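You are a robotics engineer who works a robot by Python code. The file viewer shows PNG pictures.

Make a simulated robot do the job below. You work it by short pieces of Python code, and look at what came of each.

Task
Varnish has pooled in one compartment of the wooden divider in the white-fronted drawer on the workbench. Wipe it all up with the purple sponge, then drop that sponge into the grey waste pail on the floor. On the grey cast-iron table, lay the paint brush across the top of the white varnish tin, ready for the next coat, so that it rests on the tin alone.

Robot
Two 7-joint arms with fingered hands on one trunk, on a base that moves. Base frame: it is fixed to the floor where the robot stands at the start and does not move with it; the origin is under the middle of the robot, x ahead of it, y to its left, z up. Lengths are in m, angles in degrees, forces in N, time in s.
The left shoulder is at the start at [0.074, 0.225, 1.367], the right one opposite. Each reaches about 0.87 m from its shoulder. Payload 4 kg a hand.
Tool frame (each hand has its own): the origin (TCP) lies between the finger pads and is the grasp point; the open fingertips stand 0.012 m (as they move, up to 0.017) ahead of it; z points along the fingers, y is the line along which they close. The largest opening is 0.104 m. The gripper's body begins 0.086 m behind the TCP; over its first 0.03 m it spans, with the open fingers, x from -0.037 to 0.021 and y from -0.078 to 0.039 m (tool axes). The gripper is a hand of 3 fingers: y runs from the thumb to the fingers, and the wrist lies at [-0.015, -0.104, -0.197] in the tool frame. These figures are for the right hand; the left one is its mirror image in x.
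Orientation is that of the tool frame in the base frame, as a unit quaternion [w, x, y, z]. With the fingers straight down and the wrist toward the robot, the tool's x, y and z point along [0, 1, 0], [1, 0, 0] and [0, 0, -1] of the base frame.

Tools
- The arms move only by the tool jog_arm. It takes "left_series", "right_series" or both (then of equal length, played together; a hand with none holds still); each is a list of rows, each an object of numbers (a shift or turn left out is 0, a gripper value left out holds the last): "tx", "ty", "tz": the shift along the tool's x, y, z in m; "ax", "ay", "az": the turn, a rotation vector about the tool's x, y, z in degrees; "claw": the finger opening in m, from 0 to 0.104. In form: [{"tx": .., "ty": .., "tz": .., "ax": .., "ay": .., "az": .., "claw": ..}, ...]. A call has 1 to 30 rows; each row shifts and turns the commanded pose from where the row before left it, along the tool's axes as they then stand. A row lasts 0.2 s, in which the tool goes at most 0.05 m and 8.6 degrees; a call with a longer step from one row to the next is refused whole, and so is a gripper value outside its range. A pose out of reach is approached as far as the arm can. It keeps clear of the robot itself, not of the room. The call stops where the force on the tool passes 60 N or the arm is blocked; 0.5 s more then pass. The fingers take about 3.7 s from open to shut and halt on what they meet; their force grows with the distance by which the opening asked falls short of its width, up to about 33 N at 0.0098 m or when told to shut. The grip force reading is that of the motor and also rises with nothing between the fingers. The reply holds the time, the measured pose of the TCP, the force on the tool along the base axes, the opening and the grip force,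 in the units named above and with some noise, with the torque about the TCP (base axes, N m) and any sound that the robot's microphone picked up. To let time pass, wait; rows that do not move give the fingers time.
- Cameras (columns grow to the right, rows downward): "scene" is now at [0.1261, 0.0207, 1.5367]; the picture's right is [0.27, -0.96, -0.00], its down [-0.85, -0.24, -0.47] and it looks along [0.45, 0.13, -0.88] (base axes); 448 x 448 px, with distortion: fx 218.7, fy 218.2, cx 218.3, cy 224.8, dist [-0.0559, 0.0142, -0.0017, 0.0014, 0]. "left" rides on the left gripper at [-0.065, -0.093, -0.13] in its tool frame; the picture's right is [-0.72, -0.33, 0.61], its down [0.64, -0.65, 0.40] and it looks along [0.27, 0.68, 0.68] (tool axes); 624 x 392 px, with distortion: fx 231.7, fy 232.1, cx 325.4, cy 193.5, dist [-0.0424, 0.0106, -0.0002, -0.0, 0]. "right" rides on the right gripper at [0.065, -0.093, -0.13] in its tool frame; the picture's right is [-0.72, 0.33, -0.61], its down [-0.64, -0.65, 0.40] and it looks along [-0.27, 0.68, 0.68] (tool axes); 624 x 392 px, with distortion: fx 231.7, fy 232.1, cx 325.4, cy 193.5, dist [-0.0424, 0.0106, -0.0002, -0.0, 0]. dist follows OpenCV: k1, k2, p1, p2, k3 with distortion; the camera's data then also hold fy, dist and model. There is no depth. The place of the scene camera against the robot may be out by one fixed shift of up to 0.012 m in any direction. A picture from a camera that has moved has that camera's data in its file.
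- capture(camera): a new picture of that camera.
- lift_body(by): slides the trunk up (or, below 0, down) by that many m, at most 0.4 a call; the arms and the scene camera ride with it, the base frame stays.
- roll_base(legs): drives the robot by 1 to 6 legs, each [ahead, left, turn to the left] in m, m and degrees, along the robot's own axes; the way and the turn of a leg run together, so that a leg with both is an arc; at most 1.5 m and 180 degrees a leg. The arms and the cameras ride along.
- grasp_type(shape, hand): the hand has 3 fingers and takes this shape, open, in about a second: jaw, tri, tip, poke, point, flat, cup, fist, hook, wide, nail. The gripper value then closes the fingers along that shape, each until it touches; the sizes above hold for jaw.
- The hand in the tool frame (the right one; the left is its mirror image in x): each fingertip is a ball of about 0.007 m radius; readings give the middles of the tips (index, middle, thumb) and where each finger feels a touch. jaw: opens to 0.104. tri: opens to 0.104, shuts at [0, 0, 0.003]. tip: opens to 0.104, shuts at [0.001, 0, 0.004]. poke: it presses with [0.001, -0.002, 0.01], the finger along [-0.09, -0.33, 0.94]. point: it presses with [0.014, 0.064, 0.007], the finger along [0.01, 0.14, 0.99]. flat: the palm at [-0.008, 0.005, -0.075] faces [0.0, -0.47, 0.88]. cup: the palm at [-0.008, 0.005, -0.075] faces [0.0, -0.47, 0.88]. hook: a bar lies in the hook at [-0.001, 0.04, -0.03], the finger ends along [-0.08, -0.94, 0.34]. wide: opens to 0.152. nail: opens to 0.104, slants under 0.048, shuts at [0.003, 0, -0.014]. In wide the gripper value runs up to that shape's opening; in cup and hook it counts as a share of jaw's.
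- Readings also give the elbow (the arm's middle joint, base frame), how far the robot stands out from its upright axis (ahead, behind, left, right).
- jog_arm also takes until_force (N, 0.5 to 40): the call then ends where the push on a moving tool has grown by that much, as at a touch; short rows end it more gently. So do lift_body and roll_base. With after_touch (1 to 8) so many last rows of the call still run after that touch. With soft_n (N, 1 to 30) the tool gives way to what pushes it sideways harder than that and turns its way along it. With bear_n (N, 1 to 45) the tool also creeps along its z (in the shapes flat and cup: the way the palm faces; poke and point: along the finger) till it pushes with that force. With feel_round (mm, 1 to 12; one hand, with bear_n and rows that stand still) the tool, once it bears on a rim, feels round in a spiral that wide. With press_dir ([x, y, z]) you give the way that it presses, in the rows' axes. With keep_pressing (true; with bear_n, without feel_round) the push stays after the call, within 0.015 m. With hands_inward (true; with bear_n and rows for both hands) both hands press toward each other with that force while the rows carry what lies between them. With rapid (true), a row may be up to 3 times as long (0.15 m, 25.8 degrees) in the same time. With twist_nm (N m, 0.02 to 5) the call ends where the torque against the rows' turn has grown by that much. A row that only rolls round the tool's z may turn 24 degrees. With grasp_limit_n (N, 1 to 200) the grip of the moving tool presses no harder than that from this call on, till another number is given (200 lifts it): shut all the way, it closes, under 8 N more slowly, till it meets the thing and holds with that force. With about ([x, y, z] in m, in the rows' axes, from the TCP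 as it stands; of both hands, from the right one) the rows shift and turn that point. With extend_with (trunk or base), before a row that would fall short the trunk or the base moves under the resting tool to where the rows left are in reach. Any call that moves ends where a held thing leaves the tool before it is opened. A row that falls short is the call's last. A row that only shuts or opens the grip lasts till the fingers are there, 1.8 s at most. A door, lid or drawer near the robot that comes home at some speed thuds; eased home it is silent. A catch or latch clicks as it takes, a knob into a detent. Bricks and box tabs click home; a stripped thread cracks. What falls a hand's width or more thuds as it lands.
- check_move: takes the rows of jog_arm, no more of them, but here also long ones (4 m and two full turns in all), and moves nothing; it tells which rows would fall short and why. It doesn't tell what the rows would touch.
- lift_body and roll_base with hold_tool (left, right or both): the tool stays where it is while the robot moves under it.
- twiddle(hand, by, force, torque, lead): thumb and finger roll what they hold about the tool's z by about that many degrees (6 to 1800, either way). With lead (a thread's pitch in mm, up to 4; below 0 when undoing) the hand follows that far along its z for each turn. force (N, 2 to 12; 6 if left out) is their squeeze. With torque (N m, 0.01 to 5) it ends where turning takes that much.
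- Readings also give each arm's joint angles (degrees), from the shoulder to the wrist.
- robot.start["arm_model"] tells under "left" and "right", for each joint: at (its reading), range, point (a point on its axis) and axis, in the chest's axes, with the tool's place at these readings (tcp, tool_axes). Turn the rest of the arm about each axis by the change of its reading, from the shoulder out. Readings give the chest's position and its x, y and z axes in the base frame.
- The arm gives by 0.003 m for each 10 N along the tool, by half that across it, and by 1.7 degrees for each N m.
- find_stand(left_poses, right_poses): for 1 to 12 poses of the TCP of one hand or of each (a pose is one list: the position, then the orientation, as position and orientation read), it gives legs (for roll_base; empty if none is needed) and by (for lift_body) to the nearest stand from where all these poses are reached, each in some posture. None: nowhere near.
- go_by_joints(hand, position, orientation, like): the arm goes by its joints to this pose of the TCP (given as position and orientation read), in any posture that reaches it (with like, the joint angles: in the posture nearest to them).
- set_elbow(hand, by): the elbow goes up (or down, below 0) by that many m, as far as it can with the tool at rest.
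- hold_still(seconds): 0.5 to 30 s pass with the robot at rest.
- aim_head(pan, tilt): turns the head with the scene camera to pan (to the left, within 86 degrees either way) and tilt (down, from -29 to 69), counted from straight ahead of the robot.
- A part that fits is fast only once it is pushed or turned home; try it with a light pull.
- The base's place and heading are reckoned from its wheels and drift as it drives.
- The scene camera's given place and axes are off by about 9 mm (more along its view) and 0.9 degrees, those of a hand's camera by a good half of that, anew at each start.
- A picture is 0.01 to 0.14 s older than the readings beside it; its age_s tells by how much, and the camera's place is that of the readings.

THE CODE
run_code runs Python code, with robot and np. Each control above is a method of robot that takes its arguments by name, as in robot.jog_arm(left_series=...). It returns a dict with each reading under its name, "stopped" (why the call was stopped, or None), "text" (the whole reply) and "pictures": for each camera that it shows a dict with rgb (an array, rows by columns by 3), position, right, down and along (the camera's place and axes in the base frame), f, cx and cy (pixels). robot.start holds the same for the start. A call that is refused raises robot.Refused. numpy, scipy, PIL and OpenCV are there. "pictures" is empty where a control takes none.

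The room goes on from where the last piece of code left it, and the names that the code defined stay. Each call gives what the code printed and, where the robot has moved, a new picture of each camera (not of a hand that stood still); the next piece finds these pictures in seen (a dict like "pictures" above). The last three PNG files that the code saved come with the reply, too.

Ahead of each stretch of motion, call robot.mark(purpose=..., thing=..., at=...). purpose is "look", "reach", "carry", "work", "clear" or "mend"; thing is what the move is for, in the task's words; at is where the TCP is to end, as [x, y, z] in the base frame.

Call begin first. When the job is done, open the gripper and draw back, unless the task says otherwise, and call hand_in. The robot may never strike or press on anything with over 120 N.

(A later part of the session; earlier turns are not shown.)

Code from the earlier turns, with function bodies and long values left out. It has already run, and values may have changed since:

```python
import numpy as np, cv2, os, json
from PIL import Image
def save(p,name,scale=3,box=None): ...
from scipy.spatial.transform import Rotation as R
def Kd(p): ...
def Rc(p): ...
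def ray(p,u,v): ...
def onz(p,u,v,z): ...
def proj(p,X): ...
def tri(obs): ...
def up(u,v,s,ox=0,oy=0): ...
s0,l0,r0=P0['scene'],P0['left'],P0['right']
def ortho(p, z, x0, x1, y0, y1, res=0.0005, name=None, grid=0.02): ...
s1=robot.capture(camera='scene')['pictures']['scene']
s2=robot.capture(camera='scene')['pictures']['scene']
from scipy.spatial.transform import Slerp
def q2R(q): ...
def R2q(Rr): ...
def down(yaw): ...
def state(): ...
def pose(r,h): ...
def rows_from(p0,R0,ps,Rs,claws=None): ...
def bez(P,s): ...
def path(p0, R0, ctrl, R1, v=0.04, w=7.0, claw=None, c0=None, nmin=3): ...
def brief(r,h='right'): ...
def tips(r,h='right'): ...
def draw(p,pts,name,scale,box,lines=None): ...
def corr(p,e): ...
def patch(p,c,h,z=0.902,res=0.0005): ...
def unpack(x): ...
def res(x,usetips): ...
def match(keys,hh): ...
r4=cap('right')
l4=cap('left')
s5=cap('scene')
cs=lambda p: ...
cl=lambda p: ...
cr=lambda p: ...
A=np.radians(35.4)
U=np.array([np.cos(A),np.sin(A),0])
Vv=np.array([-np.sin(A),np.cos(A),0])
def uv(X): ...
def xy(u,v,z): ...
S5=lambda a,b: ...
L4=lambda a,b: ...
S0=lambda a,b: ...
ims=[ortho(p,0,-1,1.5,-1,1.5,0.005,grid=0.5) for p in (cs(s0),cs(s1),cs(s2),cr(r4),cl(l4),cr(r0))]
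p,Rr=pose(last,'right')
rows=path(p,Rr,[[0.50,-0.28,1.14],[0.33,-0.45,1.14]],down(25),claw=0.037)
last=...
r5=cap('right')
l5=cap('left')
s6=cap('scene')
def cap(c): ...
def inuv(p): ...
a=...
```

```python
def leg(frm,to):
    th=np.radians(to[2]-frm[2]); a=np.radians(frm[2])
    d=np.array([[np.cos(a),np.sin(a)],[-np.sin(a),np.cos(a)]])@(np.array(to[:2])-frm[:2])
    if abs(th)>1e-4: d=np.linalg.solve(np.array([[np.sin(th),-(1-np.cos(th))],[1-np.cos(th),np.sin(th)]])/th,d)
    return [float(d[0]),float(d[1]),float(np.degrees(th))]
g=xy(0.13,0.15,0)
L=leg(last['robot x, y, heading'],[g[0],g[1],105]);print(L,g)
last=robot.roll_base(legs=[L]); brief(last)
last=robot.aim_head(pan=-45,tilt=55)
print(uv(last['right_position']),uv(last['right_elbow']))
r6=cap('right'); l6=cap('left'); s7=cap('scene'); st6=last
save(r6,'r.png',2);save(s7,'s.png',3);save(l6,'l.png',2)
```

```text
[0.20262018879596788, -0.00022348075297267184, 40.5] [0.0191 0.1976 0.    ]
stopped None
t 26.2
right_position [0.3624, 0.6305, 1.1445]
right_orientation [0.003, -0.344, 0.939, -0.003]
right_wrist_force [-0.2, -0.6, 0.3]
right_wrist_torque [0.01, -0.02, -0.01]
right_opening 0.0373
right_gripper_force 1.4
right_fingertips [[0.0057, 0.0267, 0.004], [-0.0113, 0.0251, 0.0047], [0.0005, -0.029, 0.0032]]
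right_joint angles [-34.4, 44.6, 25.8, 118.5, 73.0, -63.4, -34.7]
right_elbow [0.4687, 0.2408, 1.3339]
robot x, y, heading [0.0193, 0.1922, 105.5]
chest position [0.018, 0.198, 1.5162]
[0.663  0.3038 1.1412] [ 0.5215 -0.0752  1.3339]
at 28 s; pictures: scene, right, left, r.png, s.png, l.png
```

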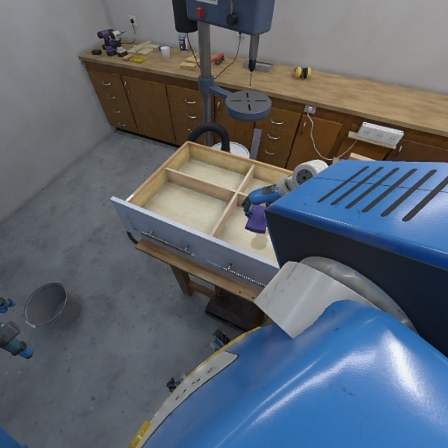

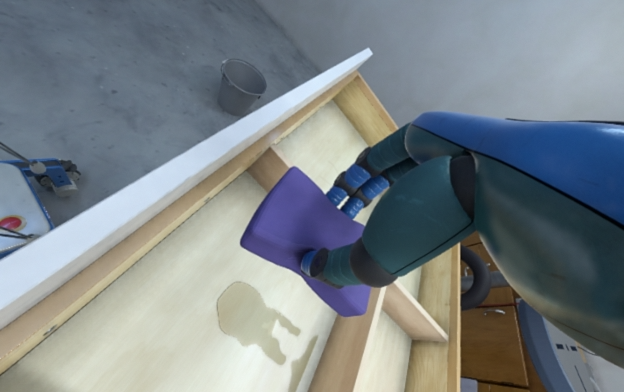

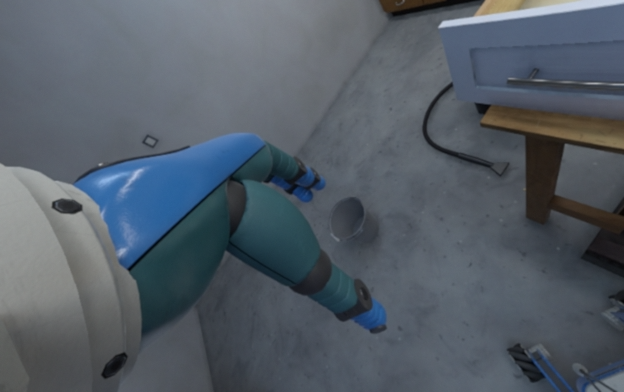

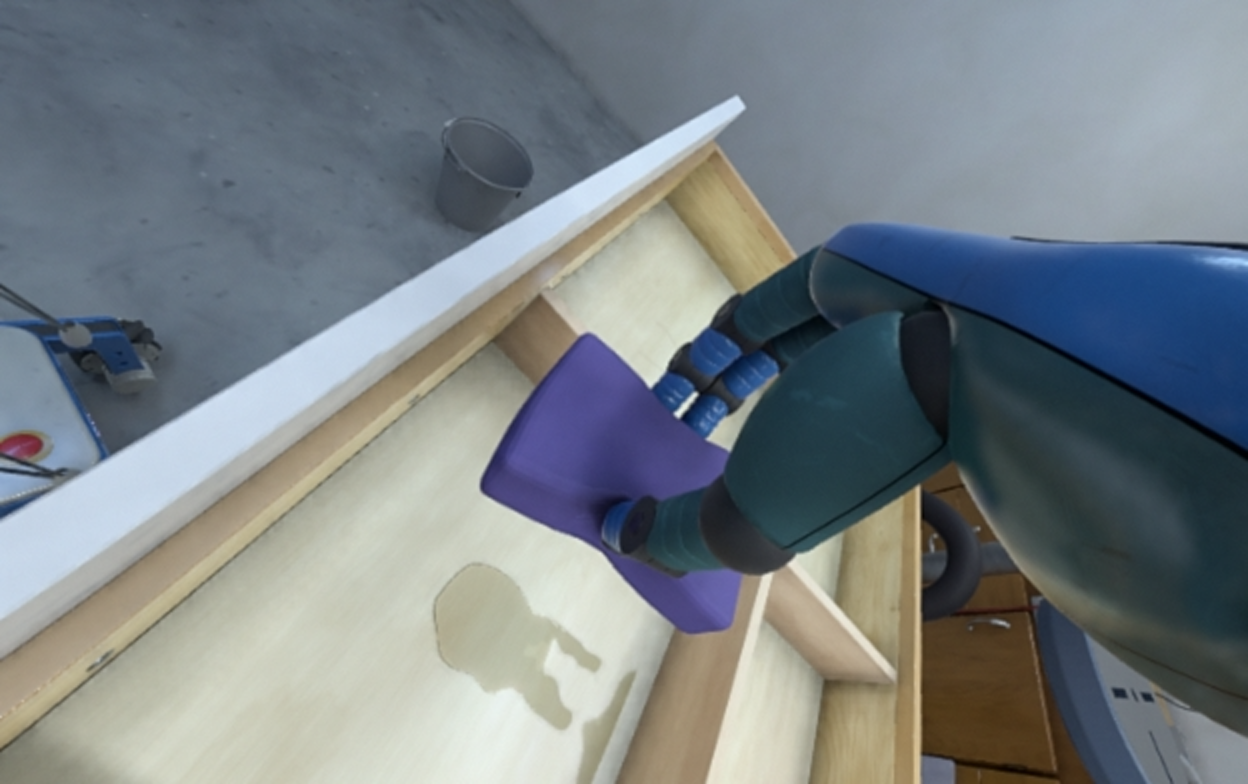

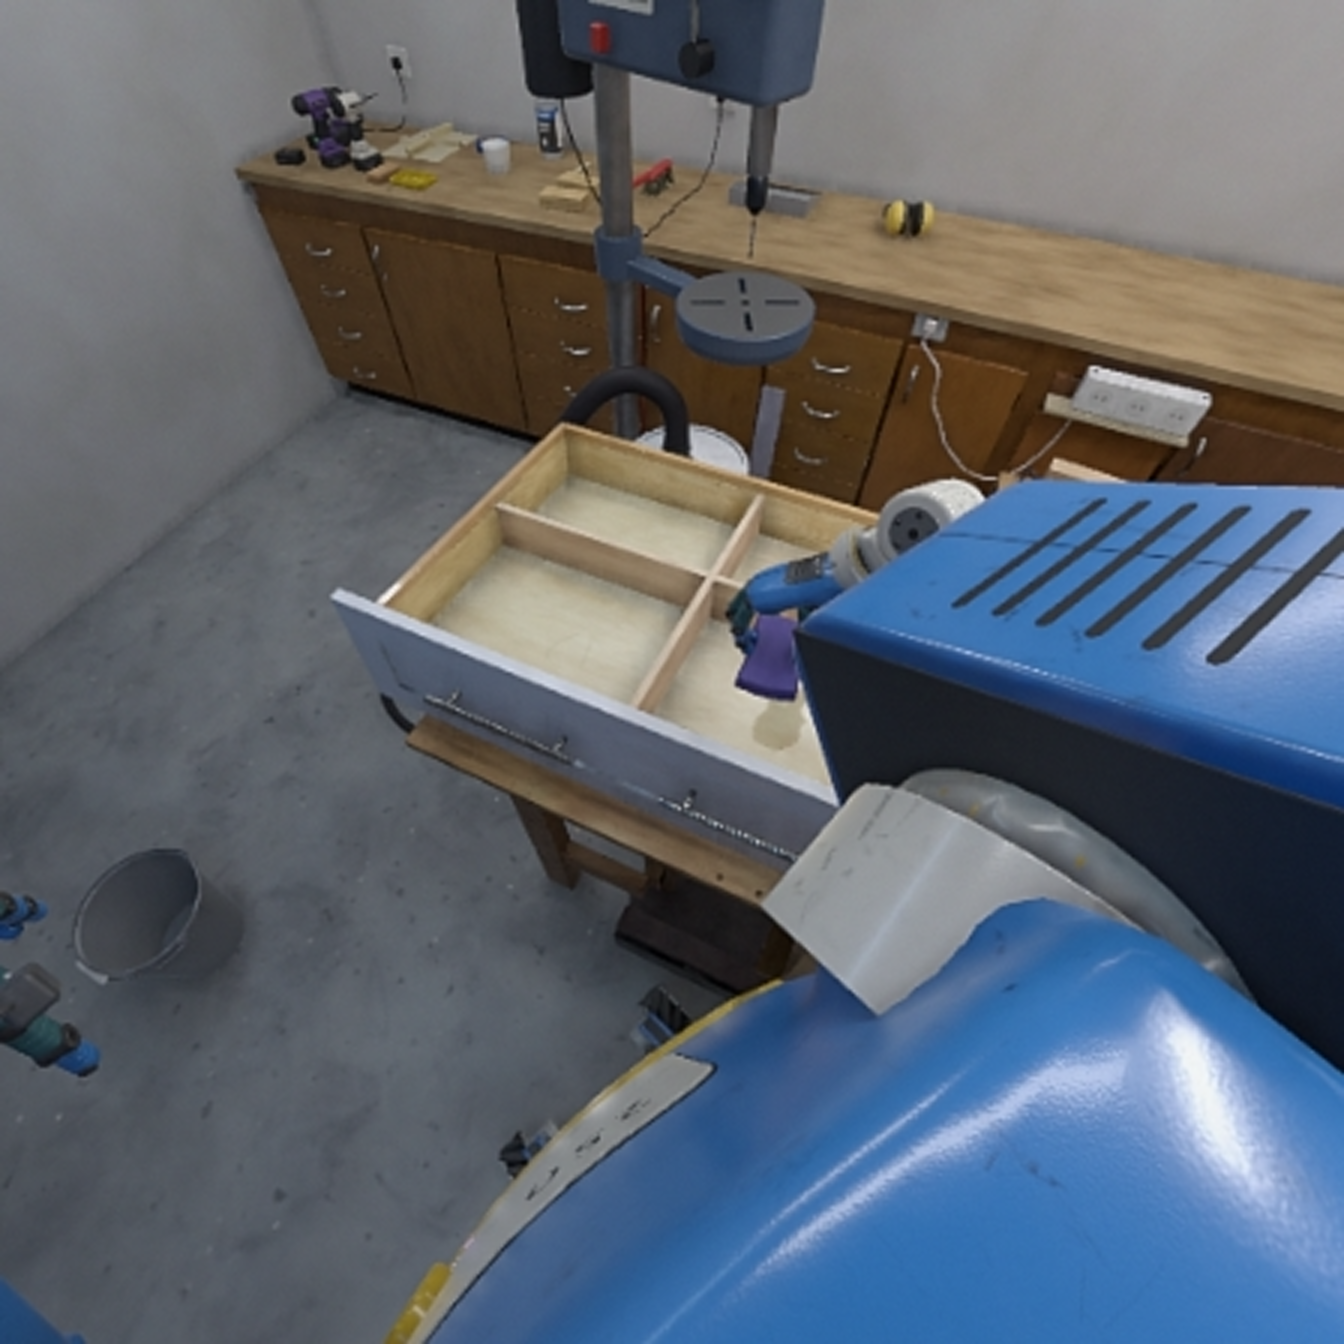

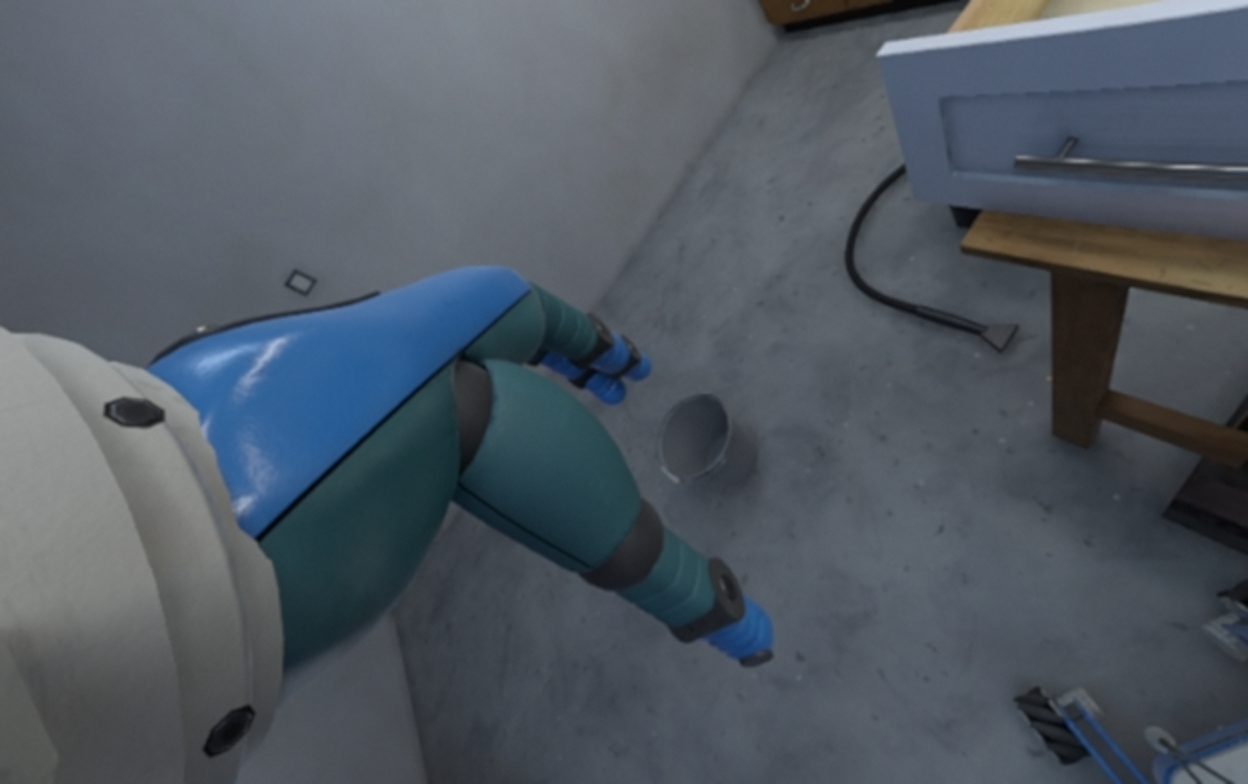

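```python
def plane_n(p,a,b):
    _,r1_=ray(p,*a);_,r2_=ray(p,*b);n=np.cross(r1_,r2_);return n/np.linalg.norm(n)
def vdir(ns):
    d=np.linalg.svd(np.array(ns))[2][-1]; return uv(d)
R6=lambda a,b:(cr(r6),*up(a,b,2)); S7=lambda a,b:(cs(s7),*up(a,b,3)); S6=lambda a,b:(cs(s6),*up(a,b,9,195,150)); L5=lambda a,b:(cl(l5),*up(a,b,6,370,0))
for n,o in {'front top L':[R6(737,95),S7(331,597),(cl(l6),*up(878,54,2))],'div back':[R6(893,675),S7(758,497)],
 'floorL':[S6(417,288),L5(115,597)],'lineL':[S6(588,403),L5(365,508)],'lineR':[S6(733,473),L5(572,412)],'f1':[S6(653,486),L5(515,495)],'f2':[S6(585,449),L5(410,535)],'divtop':[S6(432,172),L5(40,473)]}.items():
    X,e=tri(o);print(n,uv(X),e)
print('v dir',vdir([plane_n(cr(r6),up(0,520,2),up(737,95,2)),plane_n(cr(r6),up(615,783,2),up(675,630,2)),plane_n(cr(r6),up(920,783,2),up(920,490,2)),plane_n(cr(r6),up(0,750,2),up(490,343,2))]))
print('u dir',vdir([plane_n(cs(s7),up(375,601,3),up(563,423,3)),plane_n(cs(s7),up(632,705,3),up(755,497,3)),plane_n(cr(r6),up(716,143,2),up(797,257,2)),plane_n(cr(r6),up(555,290,2),up(895,672,2))]))
def floorcam(p,z0,sl,u0=0.83):
    q=inuv(p); M=R.from_euler('y',-sl,degrees=True); o=np.array([u0,0,z0])
    q['position']=M.apply(q['position']-o)+np.array([u0,0,0])
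    for k in('right','down','along'): q[k]=M.apply(q[k])
    return q
a=np.hstack([ortho(floorcam(p,0.9,4),0,0.54,0.92,0.15,0.46,0.00065) for p in (cr(r6),cs(s7),cs(s6))]);Image.fromarray(a).save('a.png')
```

```text
front top L [0.5486 0.8542 1.083 ] [0.0038, 0.0062, 0.0027]
div back [1.0609 0.4353 0.9896] [0.0025, 0.0025]
floorL [0.8336 0.4311 0.9331] [0.0015, 0.0015]
lineL [0.8106 0.3119 0.9328] [0.0026, 0.0026]
lineR [0.815  0.2274 0.9267] [0.0032, 0.0032]
f1 [0.7787 0.2567 0.9313] [0.0022, 0.0022]
f2 [0.7788 0.2973 0.9353] [0.0026, 0.0026]
divtop [0.8359 0.4306 1.0153] [0.0013, 0.0013]
v dir [-0.0148 -0.9999 -0.0017]
u dir [-0.9967 -0.001   0.0816]
at 28 s; pictures: a.png
```

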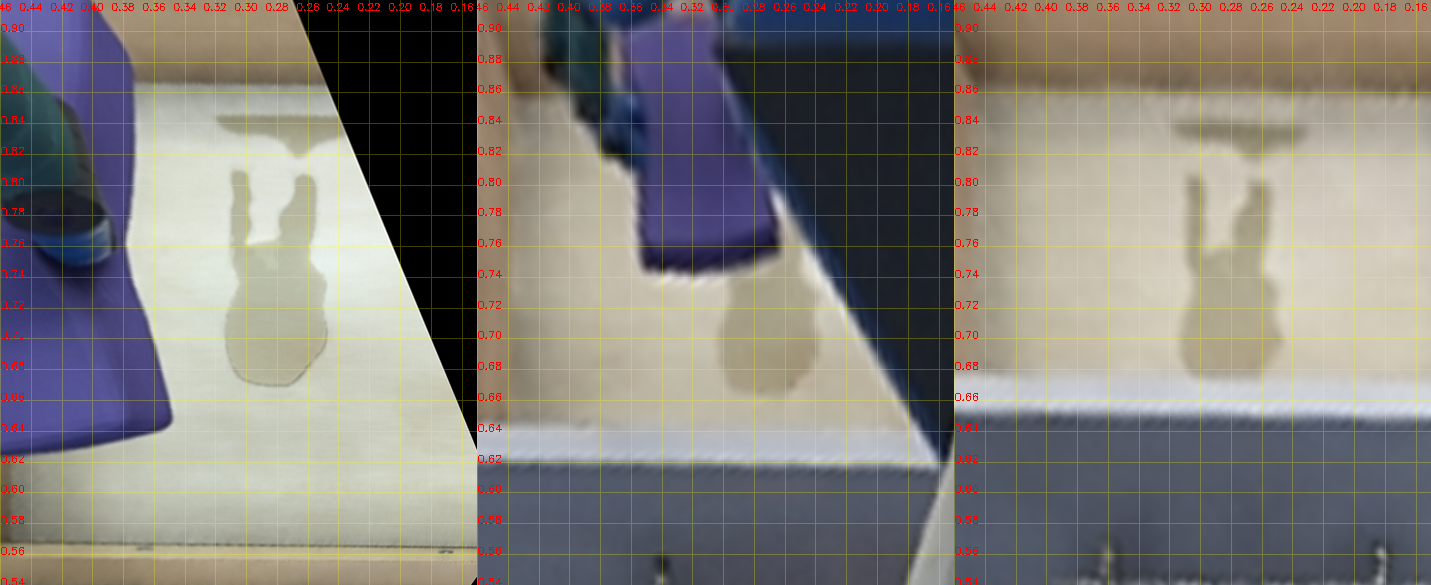

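```python
SL=4.7
Rw=R.from_rotvec(np.radians(SL)*Vv)*down(124.8)
print(uv(Rw.apply([0,0,1])),uv(Rw.apply([1,0,0])))
p,Rr=pose(last,'right')
tgt=xy(0.70,0.28,0.975)
rows=path(p,Rr,[xy(0.70,0.285,1.09),tgt],Rw,v=0.035)
rows[-1]['claw']=0.031
chk=rows+rows_from(tgt,Rw,[xy(0.70,0.28,0.92),xy(0.81,0.33,0.905),xy(0.81,0.22,0.905)],[Rw]*3)
print(robot.check_move(right_series=chk)['text'])
```

```text
[-0.0819 -0.     -0.9966] [-0.9966  0.0105  0.0819]
every row is in reach
right fingertips at the last pose, as now bent (base frame): [[0.513, 0.666, 0.903], [0.527, 0.675, 0.901], [0.549, 0.624, 0.903]]
at 28 s; pictures: scene
```

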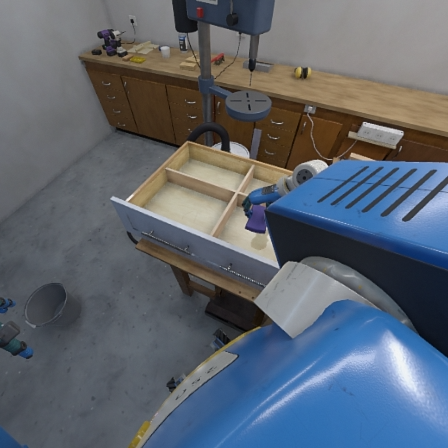

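```python
robot.mark(purpose='carry',thing='purple sponge',at=[float(x) for x in xy(0.70,0.28,0.925)])
last=robot.jog_arm(right_series=rows+[{'claw':0.031}]); brief(last)
print(uv(last['right_position']),uv(last['right_elbow']))
r7=cap('right'); s8=cap('scene'); st7=last
save(r7,'r.png',2);save(s8,'s.png',6,(190,150,350,290))
a=np.hstack([ortho(floorcam(p,0.9,SL),0,0.54,0.92,0.15,0.46,0.00065) for p in (cr(r6),cr(r7),cs(s8))]);Image.fromarray(a).save('a.png')
```

```text
stopped stopped in row 8 (right hand): the held thing left the tool; the commanded pose is now the measured one
t 29.9
right_position [0.4068, 0.6335, 0.9747]
right_orientation [-0.037, -0.302, 0.953, -0.011]
right_wrist_force [-0.2, 0.0, -0.5]
right_wrist_torque [0.01, -0.02, -0.01]
right_opening 0.0262
right_gripper_force 0.1
right_fingertips [[0.0059, 0.0219, 0.0041], [-0.011, 0.0231, 0.0039], [0.0001, -0.0224, 0.0028]]
right_joint angles [-24.8, 36.1, 16.2, 86.5, 77.3, -53.1, -57.7]
right_elbow [0.4298, 0.2656, 1.2816]
robot x, y, heading [0.0193, 0.1922, 105.5]
chest position [0.0197, 0.1966, 1.5164]
** right joints allow a turn about the tool's z of [270.0, -150.0]
** stopped in row 8 (right hand) the held thing left the tool; the commanded pose is now the measured one
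[0.6986 0.2807 0.9747] [ 0.5042 -0.0325  1.2816]
at 30 s; pictures: scene, right, r.png, s.png, a.png
```

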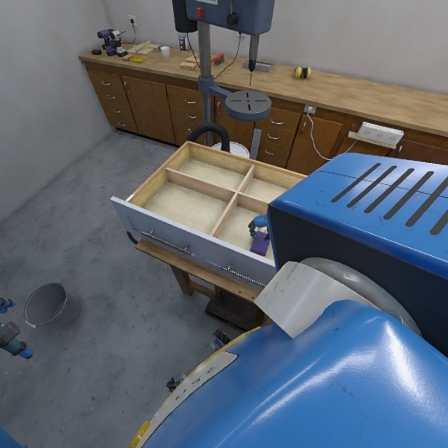

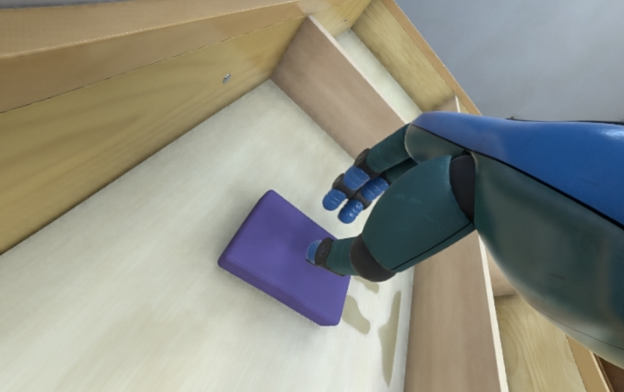

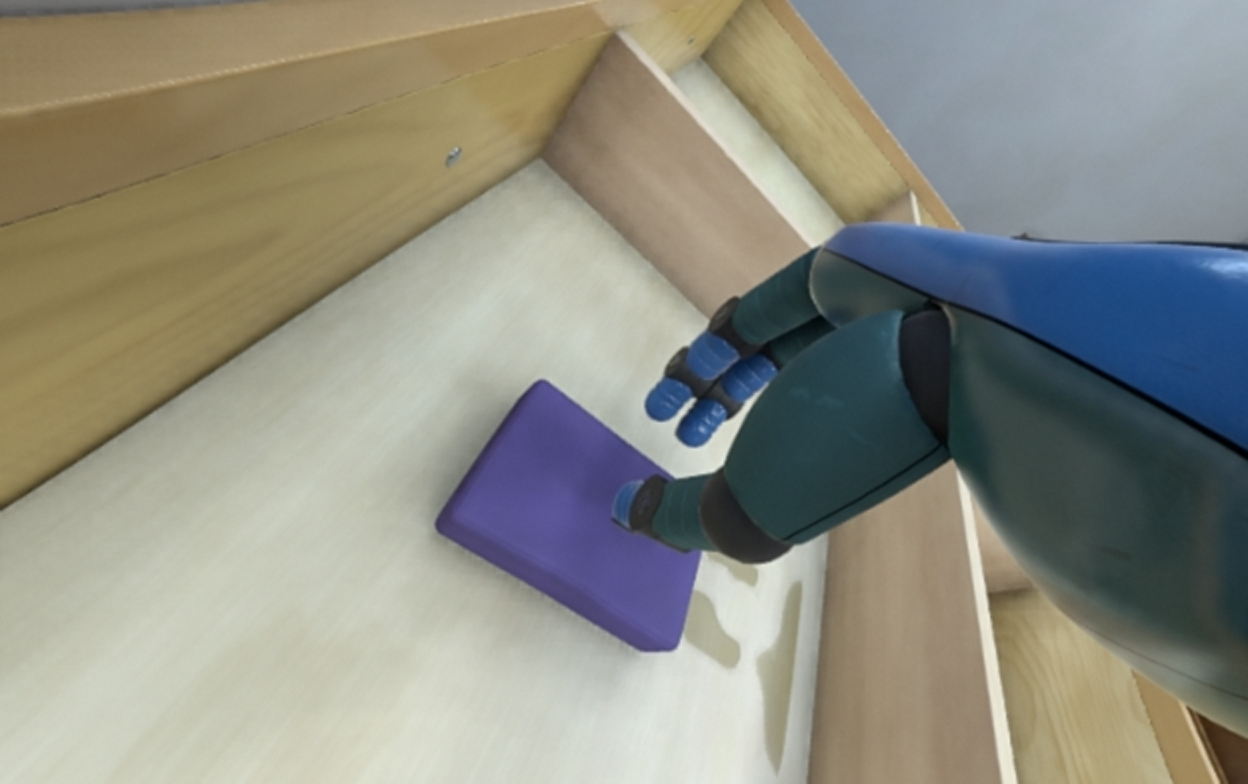

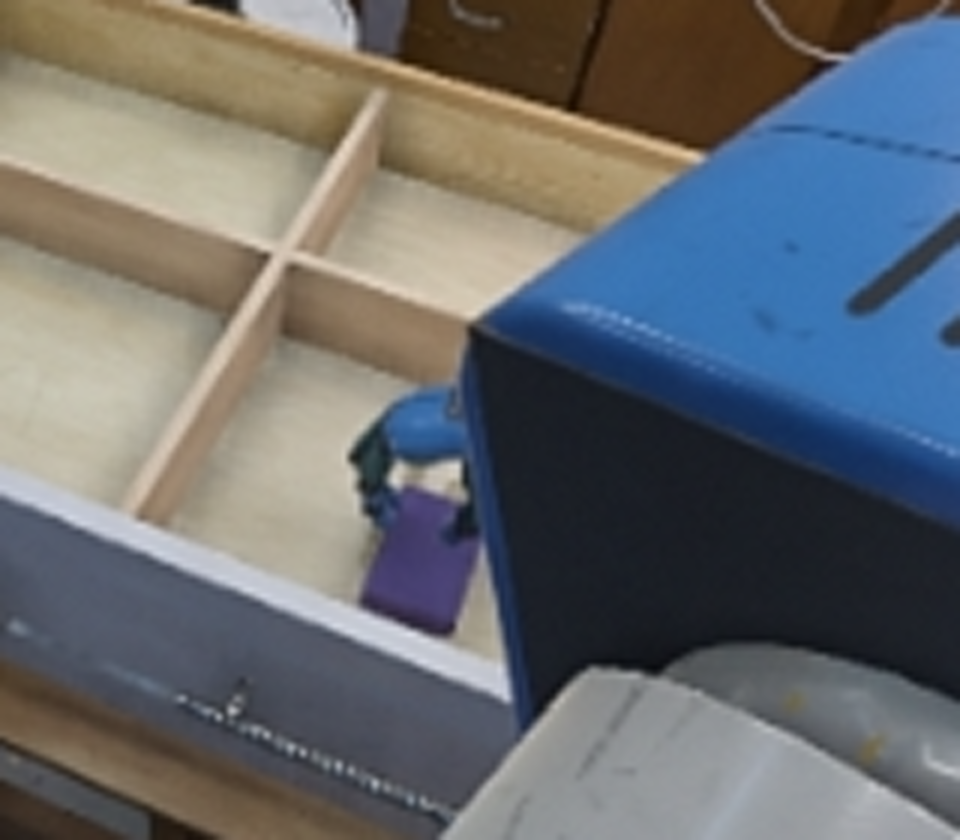

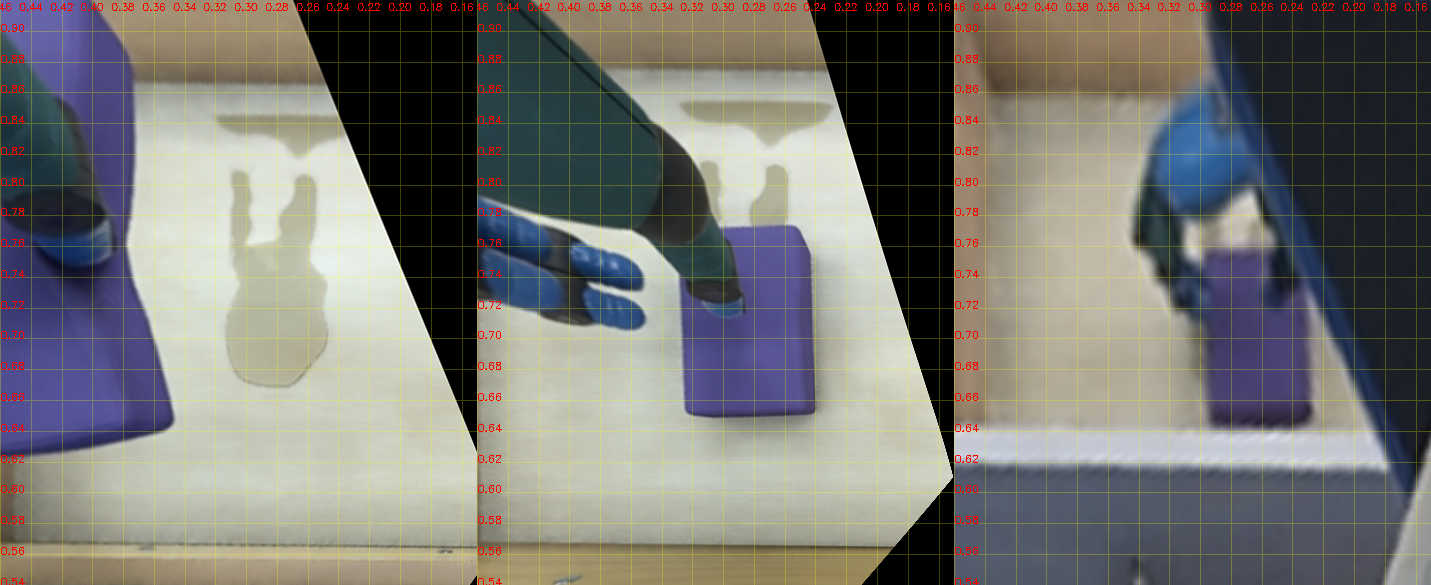

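```python
r7=cap('right')
R7=lambda a,b:(cr(r7),*up(a,b,2))
for n,o in {'lineL':[R6(635,671),R7(799,580)],'cusp':[R6(582,727),R7(757,660)],'f1':[R6(566,728),R7(733,667)],'f2':[R6(597,671),R7(754,586)],'div front top':[R6(546,291),R7(620,33)]}.items():
    X,e=tri(o);X=uv(X);print(n,X,e,'z0',X[2]+(X[0]-0.83)*np.tan(np.radians(SL)))
save(r7,'r.png',6,(200,170,420,392))
```

```text
lineL [0.8307 0.314  0.9182] [0.0004, 0.0004] z0 0.9182597731689848
cusp [0.8052 0.2609 0.923 ] [0.0002, 0.0002] z0 0.9209434524545038
f1 [0.7992 0.256  0.9144] [0.0006, 0.0006] z0 0.91182464509978
f2 [0.8029 0.2977 0.9139] [0.0007, 0.0007] z0 0.9117004815155377
div front top [0.5782 0.4522 1.0111] [0.0006, 0.0006] z0 0.9904413237607543
at 30 s; pictures: r.png
```

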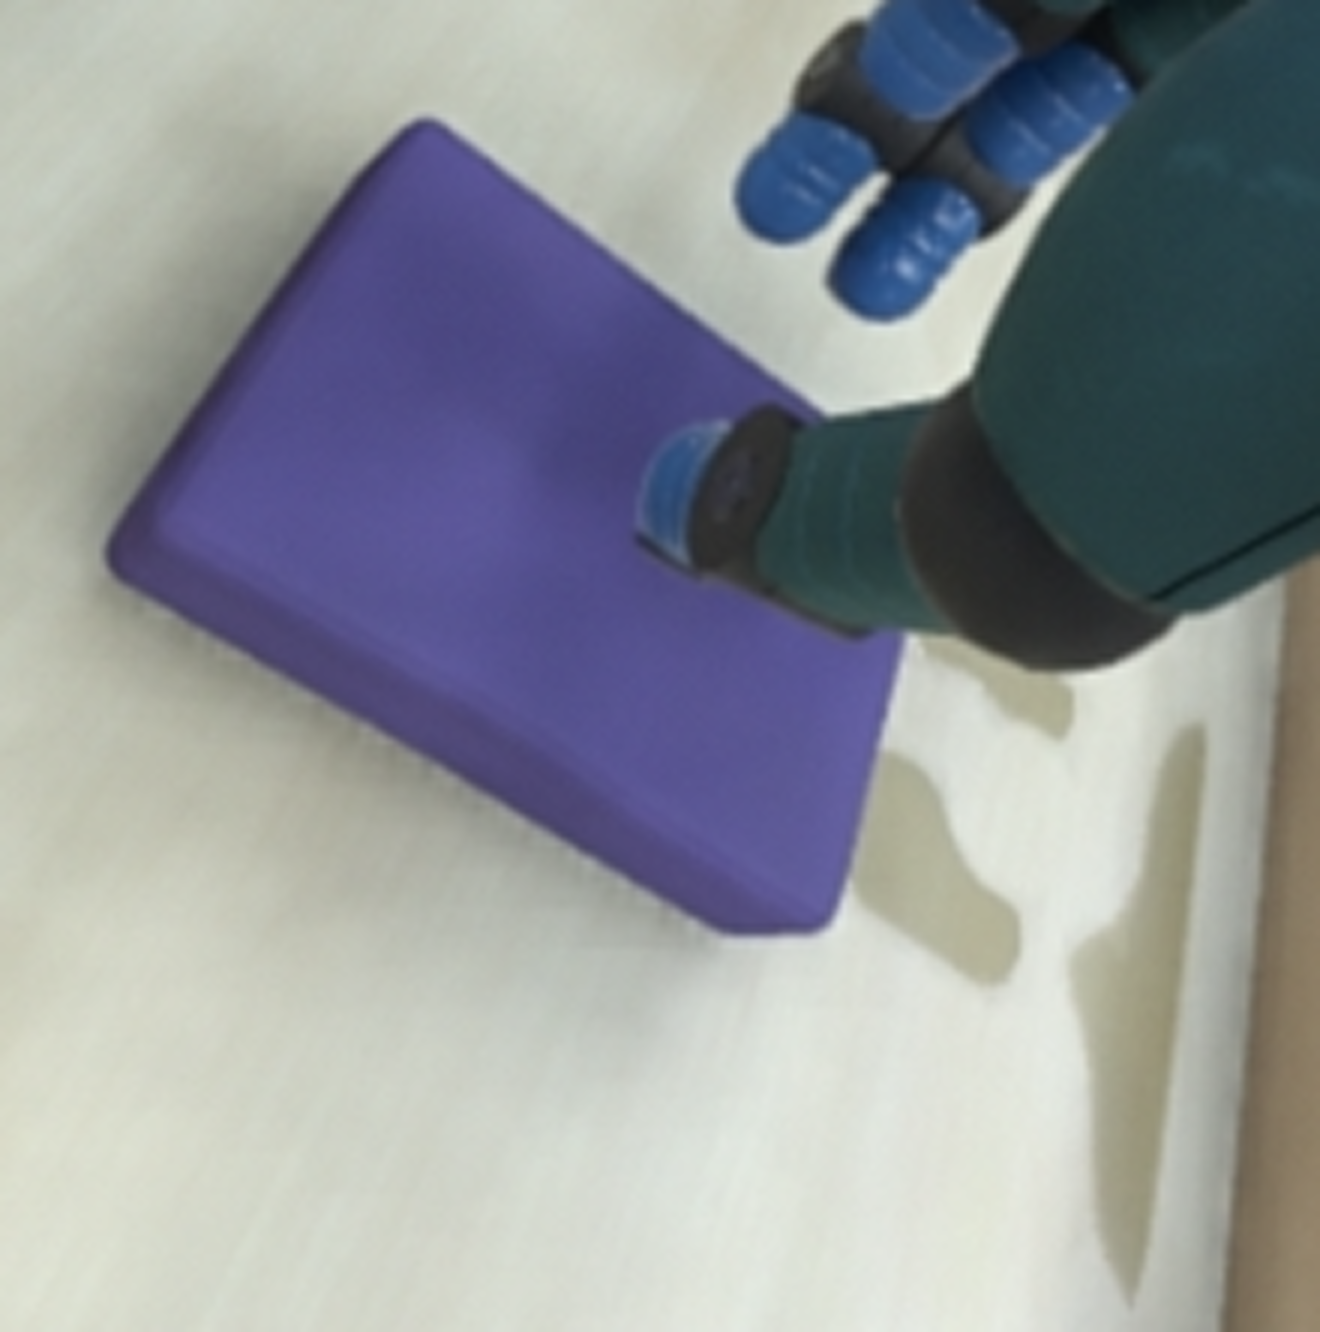

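```python
Z0=0.913
fc=floorcam(cr(r7),Z0,SL)
for hh in (0.018,0.022,0.026,0.030):
    c=np.array([onz(fc,*up(*q,6,200,170),hh) for q in [(425,115),(155,522),(832,932)]])
    print(hh,c,np.linalg.norm(c[0]-c[1]),np.linalg.norm(c[2]-c[1]),(c[0]+c[2])/2)
print([onz(fc,*up(*q,6,200,170),0.001) for q in [(105,565),(730,936),(1205,722),(1132,1305),(1287,570),(1222,1330)]])
def F(u,v,n): # floor coords -> base
    q=R.from_euler('y',SL,degrees=True).apply([u-0.83,v,n])+np.array([0.83,0,Z0]); return xy(*q)
def Fi(X):
    return R.from_euler('y',-SL,degrees=True).apply(uv(X)-np.array([0.83,0,Z0]))+np.array([0.83,0,0])
print(Fi(last['right_position']))
```

```text
0.018 [[0.6492 0.301  0.018 ]
 [0.6515 0.2376 0.018 ]
 [0.7508 0.2412 0.018 ]] 0.0634229166624401 0.0994199476562348 [0.7    0.2711 0.018 ]
0.022 [[0.6487 0.298  0.022 ]
 [0.6509 0.2363 0.022 ]
 [0.7477 0.2397 0.022 ]] 0.06176131603310533 0.09681527009980402 [0.6982 0.2689 0.022 ]
0.026 [[0.6483 0.295  0.026 ]
 [0.6504 0.2349 0.026 ]
 [0.7446 0.2383 0.026 ]] 0.06009971540377053 0.09421059254337336 [0.6964 0.2666 0.026 ]
0.03 [[0.6478 0.292  0.03  ]
 [0.6499 0.2336 0.03  ]
 [0.7414 0.2368 0.03  ]] 0.05843811477443576 0.09160591498694258 [0.6946 0.2644 0.03  ]
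[array([0.652 , 0.2364, 0.001 ]), array([0.7478, 0.2394, 0.001 ]), array([0.837 , 0.3183, 0.001 ]), array([0.8359, 0.2255, 0.001 ]), array([0.858 , 0.3648, 0.001 ]), array([0.857 , 0.2288, 0.001 ])]
[0.694  0.2807 0.0507]
at 30 s; pictures: none, as the robot has not moved
```

```python
robot.mark(purpose='mend',thing='purple sponge',at=[float(x) for x in F(0.698,0.27,0.015)])
Rg=R.from_rotvec(np.radians(SL)*Vv)*down(127)
p,Rr=pose(last,'right')
rows=path(p,Rr,[F(0.698,0.27,0.042)],Rg,claw=0.086)+[{'claw':0.086}]
last=robot.jog_arm(right_series=rows); print(last['right_opening'],last['right_fingertips'],Fi(last['right_position']))
if last['right_opening']>0.078:
    last=robot.jog_arm(right_series=[{'tz':0.005}]*4+[{'tz':0.003}]*2+[{'tz':0.0015}]*9,until_force=2.0); brief(last)
    print(Fi(last['right_position']),uv(last['right_elbow']))
r8=cap('right'); save(r8,'r.png',2)
```

```text
0.0867 [[0.0063, 0.0501, 0.0049], [-0.0107, 0.0498, 0.0046], [0.0004, -0.051, 0.0024]] [0.6975 0.2685 0.0436]
stopped stopped in row 14 (right hand): the force on the tool changed by as much as was asked; the commanded pose now lies on the row's line, as far along as the tool got
t 34.2
right_position [0.4118, 0.6263, 0.9312]
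right_orientation [-0.039, -0.315, 0.948, -0.011]
right_wrist_force [-0.7, 0.4, 0.8]
right_wrist_torque [0.04, 0.0, 0.01]
right_opening 0.0867
right_gripper_force 0.1
right_fingertips [[0.0063, 0.0501, 0.0049], [-0.0107, 0.0498, 0.0046], [0.0004, -0.051, 0.0024]]
right_joint angles [-21.4, 33.9, 15.0, 76.5, 80.4, -52.1, -68.3]
right_elbow [0.4148, 0.2841, 1.2664]
robot x, y, heading [0.0193, 0.1922, 105.5]
chest position [0.0197, 0.1968, 1.5164]
** right_touch [None, [-0.0135, 0.0517, 0.0123], None]
** right joints allow a turn about the tool's z of [260.0, -130.0]
** stopped in row 14 (right hand) the force on the tool changed by as much as was asked; the commanded pose now lies on the row's line, as far along as the tool got
[0.6974 0.272  0.0074] [ 0.5027 -0.0087  1.2664]
at 34 s; pictures: scene, right, r.png
```

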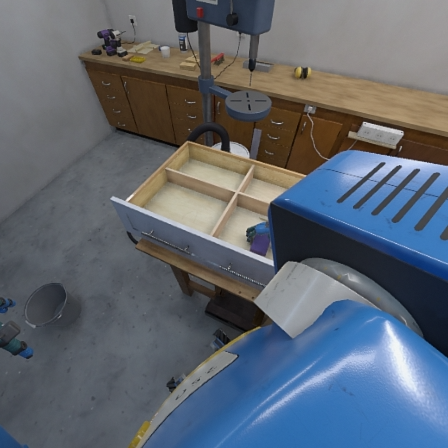

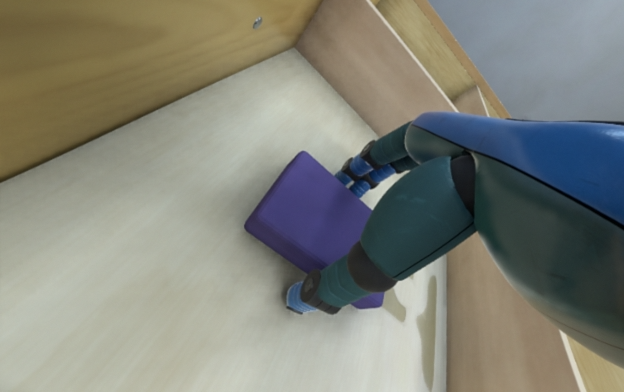

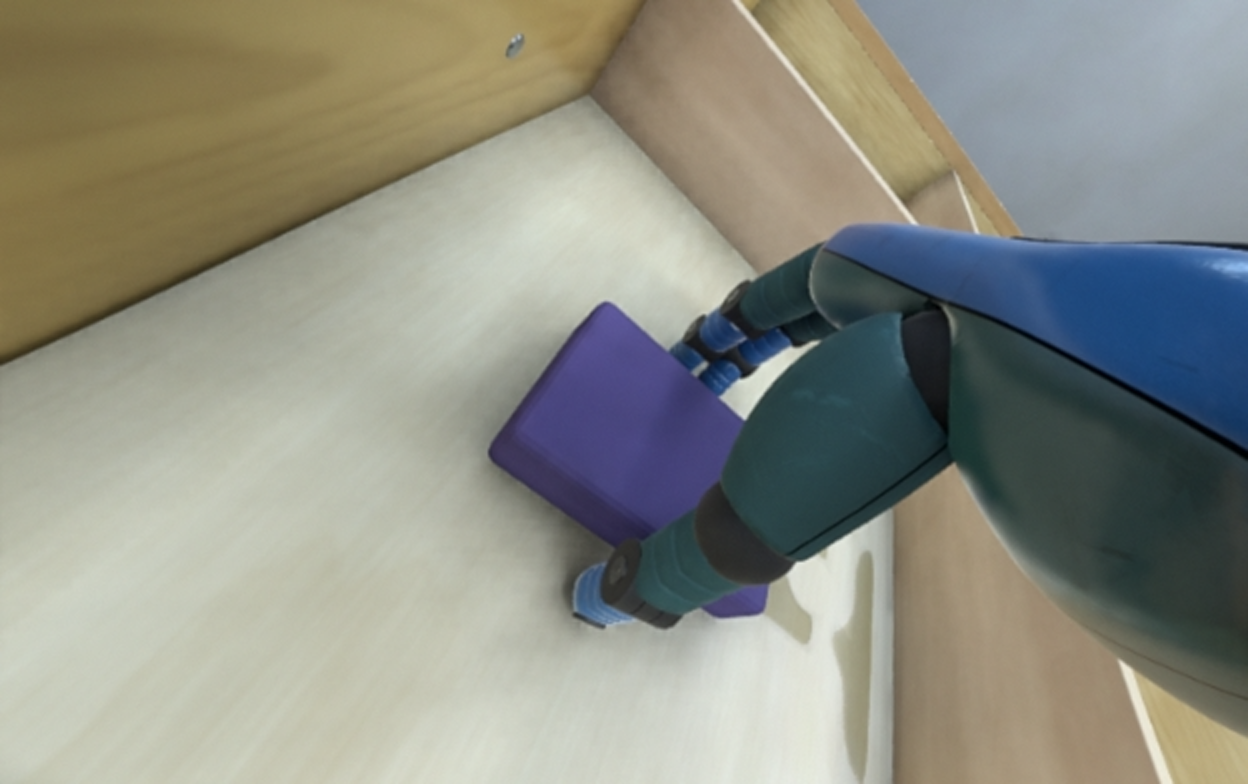

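```python
Z0=0.908
last=robot.jog_arm(right_series=[{'tz':-0.004},{'claw':0.045},{},{}]); brief(last)
print(Fi(last['right_position']))
r9=cap('right'); save(r9,'r.png',4,(200,110,500,392))
a=np.hstack([ortho(floorcam(p,Z0,SL),0,0.60,0.90,0.18,0.38,0.00045) for p in (cr(r7),cr(r8),cr(r9))]);Image.fromarray(a).save('a.png')
```

```text
stopped None
t 36.3
right_position [0.4127, 0.626, 0.9337]
right_orientation [-0.038, -0.315, 0.948, -0.012]
right_wrist_force [0.2, -0.5, 0.0]
right_wrist_torque [-0.02, 0.02, -0.02]
right_opening 0.0321
right_gripper_force 2.4
right_fingertips [[0.006, 0.0232, 0.0045], [-0.0107, 0.0224, 0.0046], [0.0004, -0.0274, 0.0029]]
right_joint angles [-21.7, 34.1, 15.1, 77.2, 80.2, -52.2, -67.6]
right_elbow [0.4181, 0.281, 1.2683]
robot x, y, heading [0.0193, 0.1922, 105.5]
chest position [0.0197, 0.1966, 1.5164]
** left_mean force [-0.09, 0.03, 0.27]
** right_mean force [0.08, 0.14, -0.23]
** right joints allow a turn about the tool's z of [260.0, -130.0]
[0.6974 0.2712 0.0149]
at 36 s; pictures: scene, right, r.png, a.png
```

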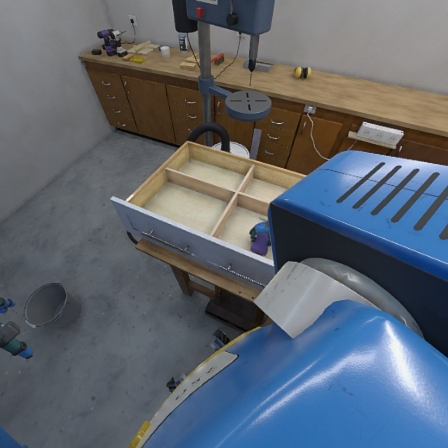

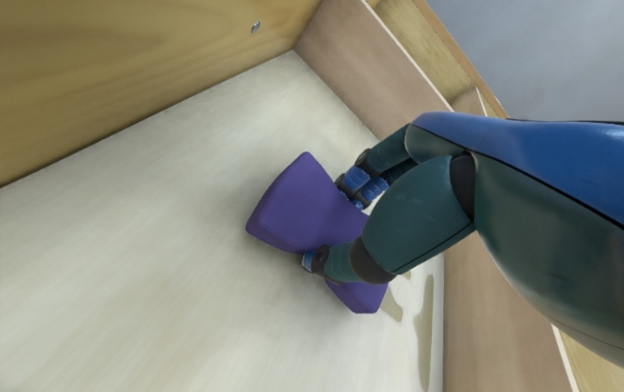

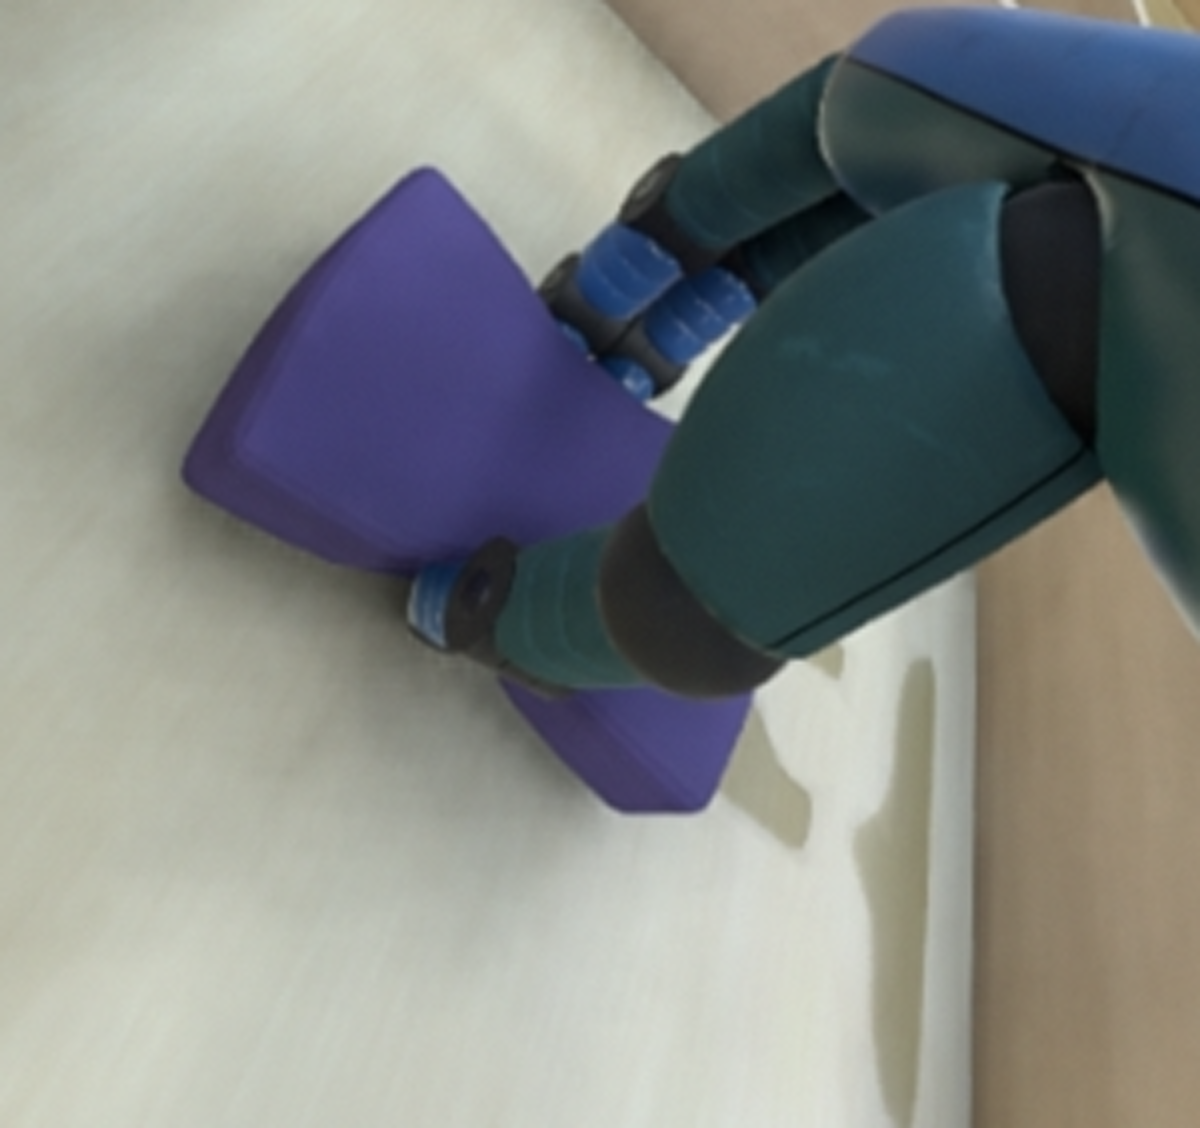

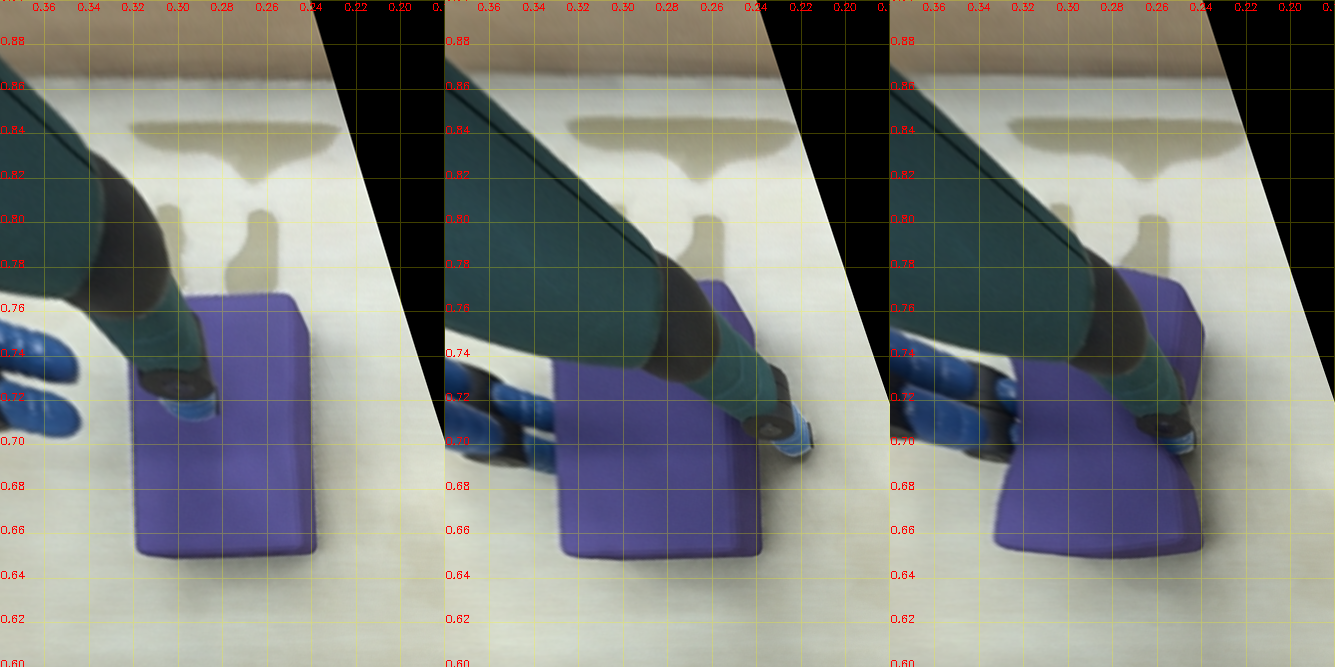

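```python
def poly(p0,R0,pts,R1,step=0.009):
    P=np.array([p0]+list(pts)); L=np.r_[0,np.cumsum(np.linalg.norm(np.diff(P,axis=0),axis=1))]
    ps=[]
    for a,b in zip(P[:-1],P[1:]):
        n=max(1,int(np.ceil(np.linalg.norm(b-a)/step))); ps+=[a+(b-a)*(i+1)/n for i in range(n)]
    sl=Slerp([0,1],R.concatenate([R0,R1]))
    return rows_from(p0,R0,ps,[sl((i+1)/len(ps)) for i in range(len(ps))])
robot.mark(purpose='work',thing='varnish in the drawer compartment',at=[float(x) for x in F(0.80,0.305,0.0145)])
p,Rr=pose(last,'right'); N=0.0142
Rw=R.from_rotvec(np.radians(SL)*Vv)*down(125.3)
rows=poly(p,Rr,[F(0.695,0.283,N),F(0.699,0.294,N),F(0.71,0.299,N),F(0.77,0.302,N),F(0.795,0.308,N)],Rw)
print(len(rows))
last=robot.jog_arm(right_series=rows+[{},{}]); brief(last)
print(Fi(last['right_position']),uv(last['right_elbow']))
r10=cap('right'); s9=cap('scene'); save(r10,'r.png',2)
a=np.hstack([ortho(floorcam(p,Z0,SL),0,0.60,0.90,0.16,0.40,0.00045) for p in (cr(r10),cs(s9))]);Image.fromarray(a).save('a.png')
```

```text
16
stopped None
t 40.2
right_position [0.4706, 0.7122, 0.9273]
right_orientation [-0.04, -0.307, 0.951, -0.013]
right_wrist_force [-0.6, 0.1, -0.9]
right_wrist_torque [-0.02, 0.0, 0.02]
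right_opening 0.0337
right_gripper_force 0.7
right_fingertips [[0.0061, 0.0239, 0.0039], [-0.0101, 0.0235, 0.0052], [-0.0002, -0.0313, 0.0039]]
right_joint angles [-1.3, 39.9, 16.1, 46.7, 84.8, -57.6, -80.4]
right_elbow [0.4141, 0.3988, 1.2764]
robot x, y, heading [0.0193, 0.1922, 105.5]
chest position [0.0195, 0.1981, 1.5159]
** left_mean force [0.09, -0.01, 0.51]
** right_mean force [0.38, -0.01, -0.06]
** right joints allow a turn about the tool's z of [180.0, -20.0]
[0.7947 0.3079 0.0165] [0.5686 0.0852 1.2764]
at 40 s; pictures: scene, right, r.png, a.png
```

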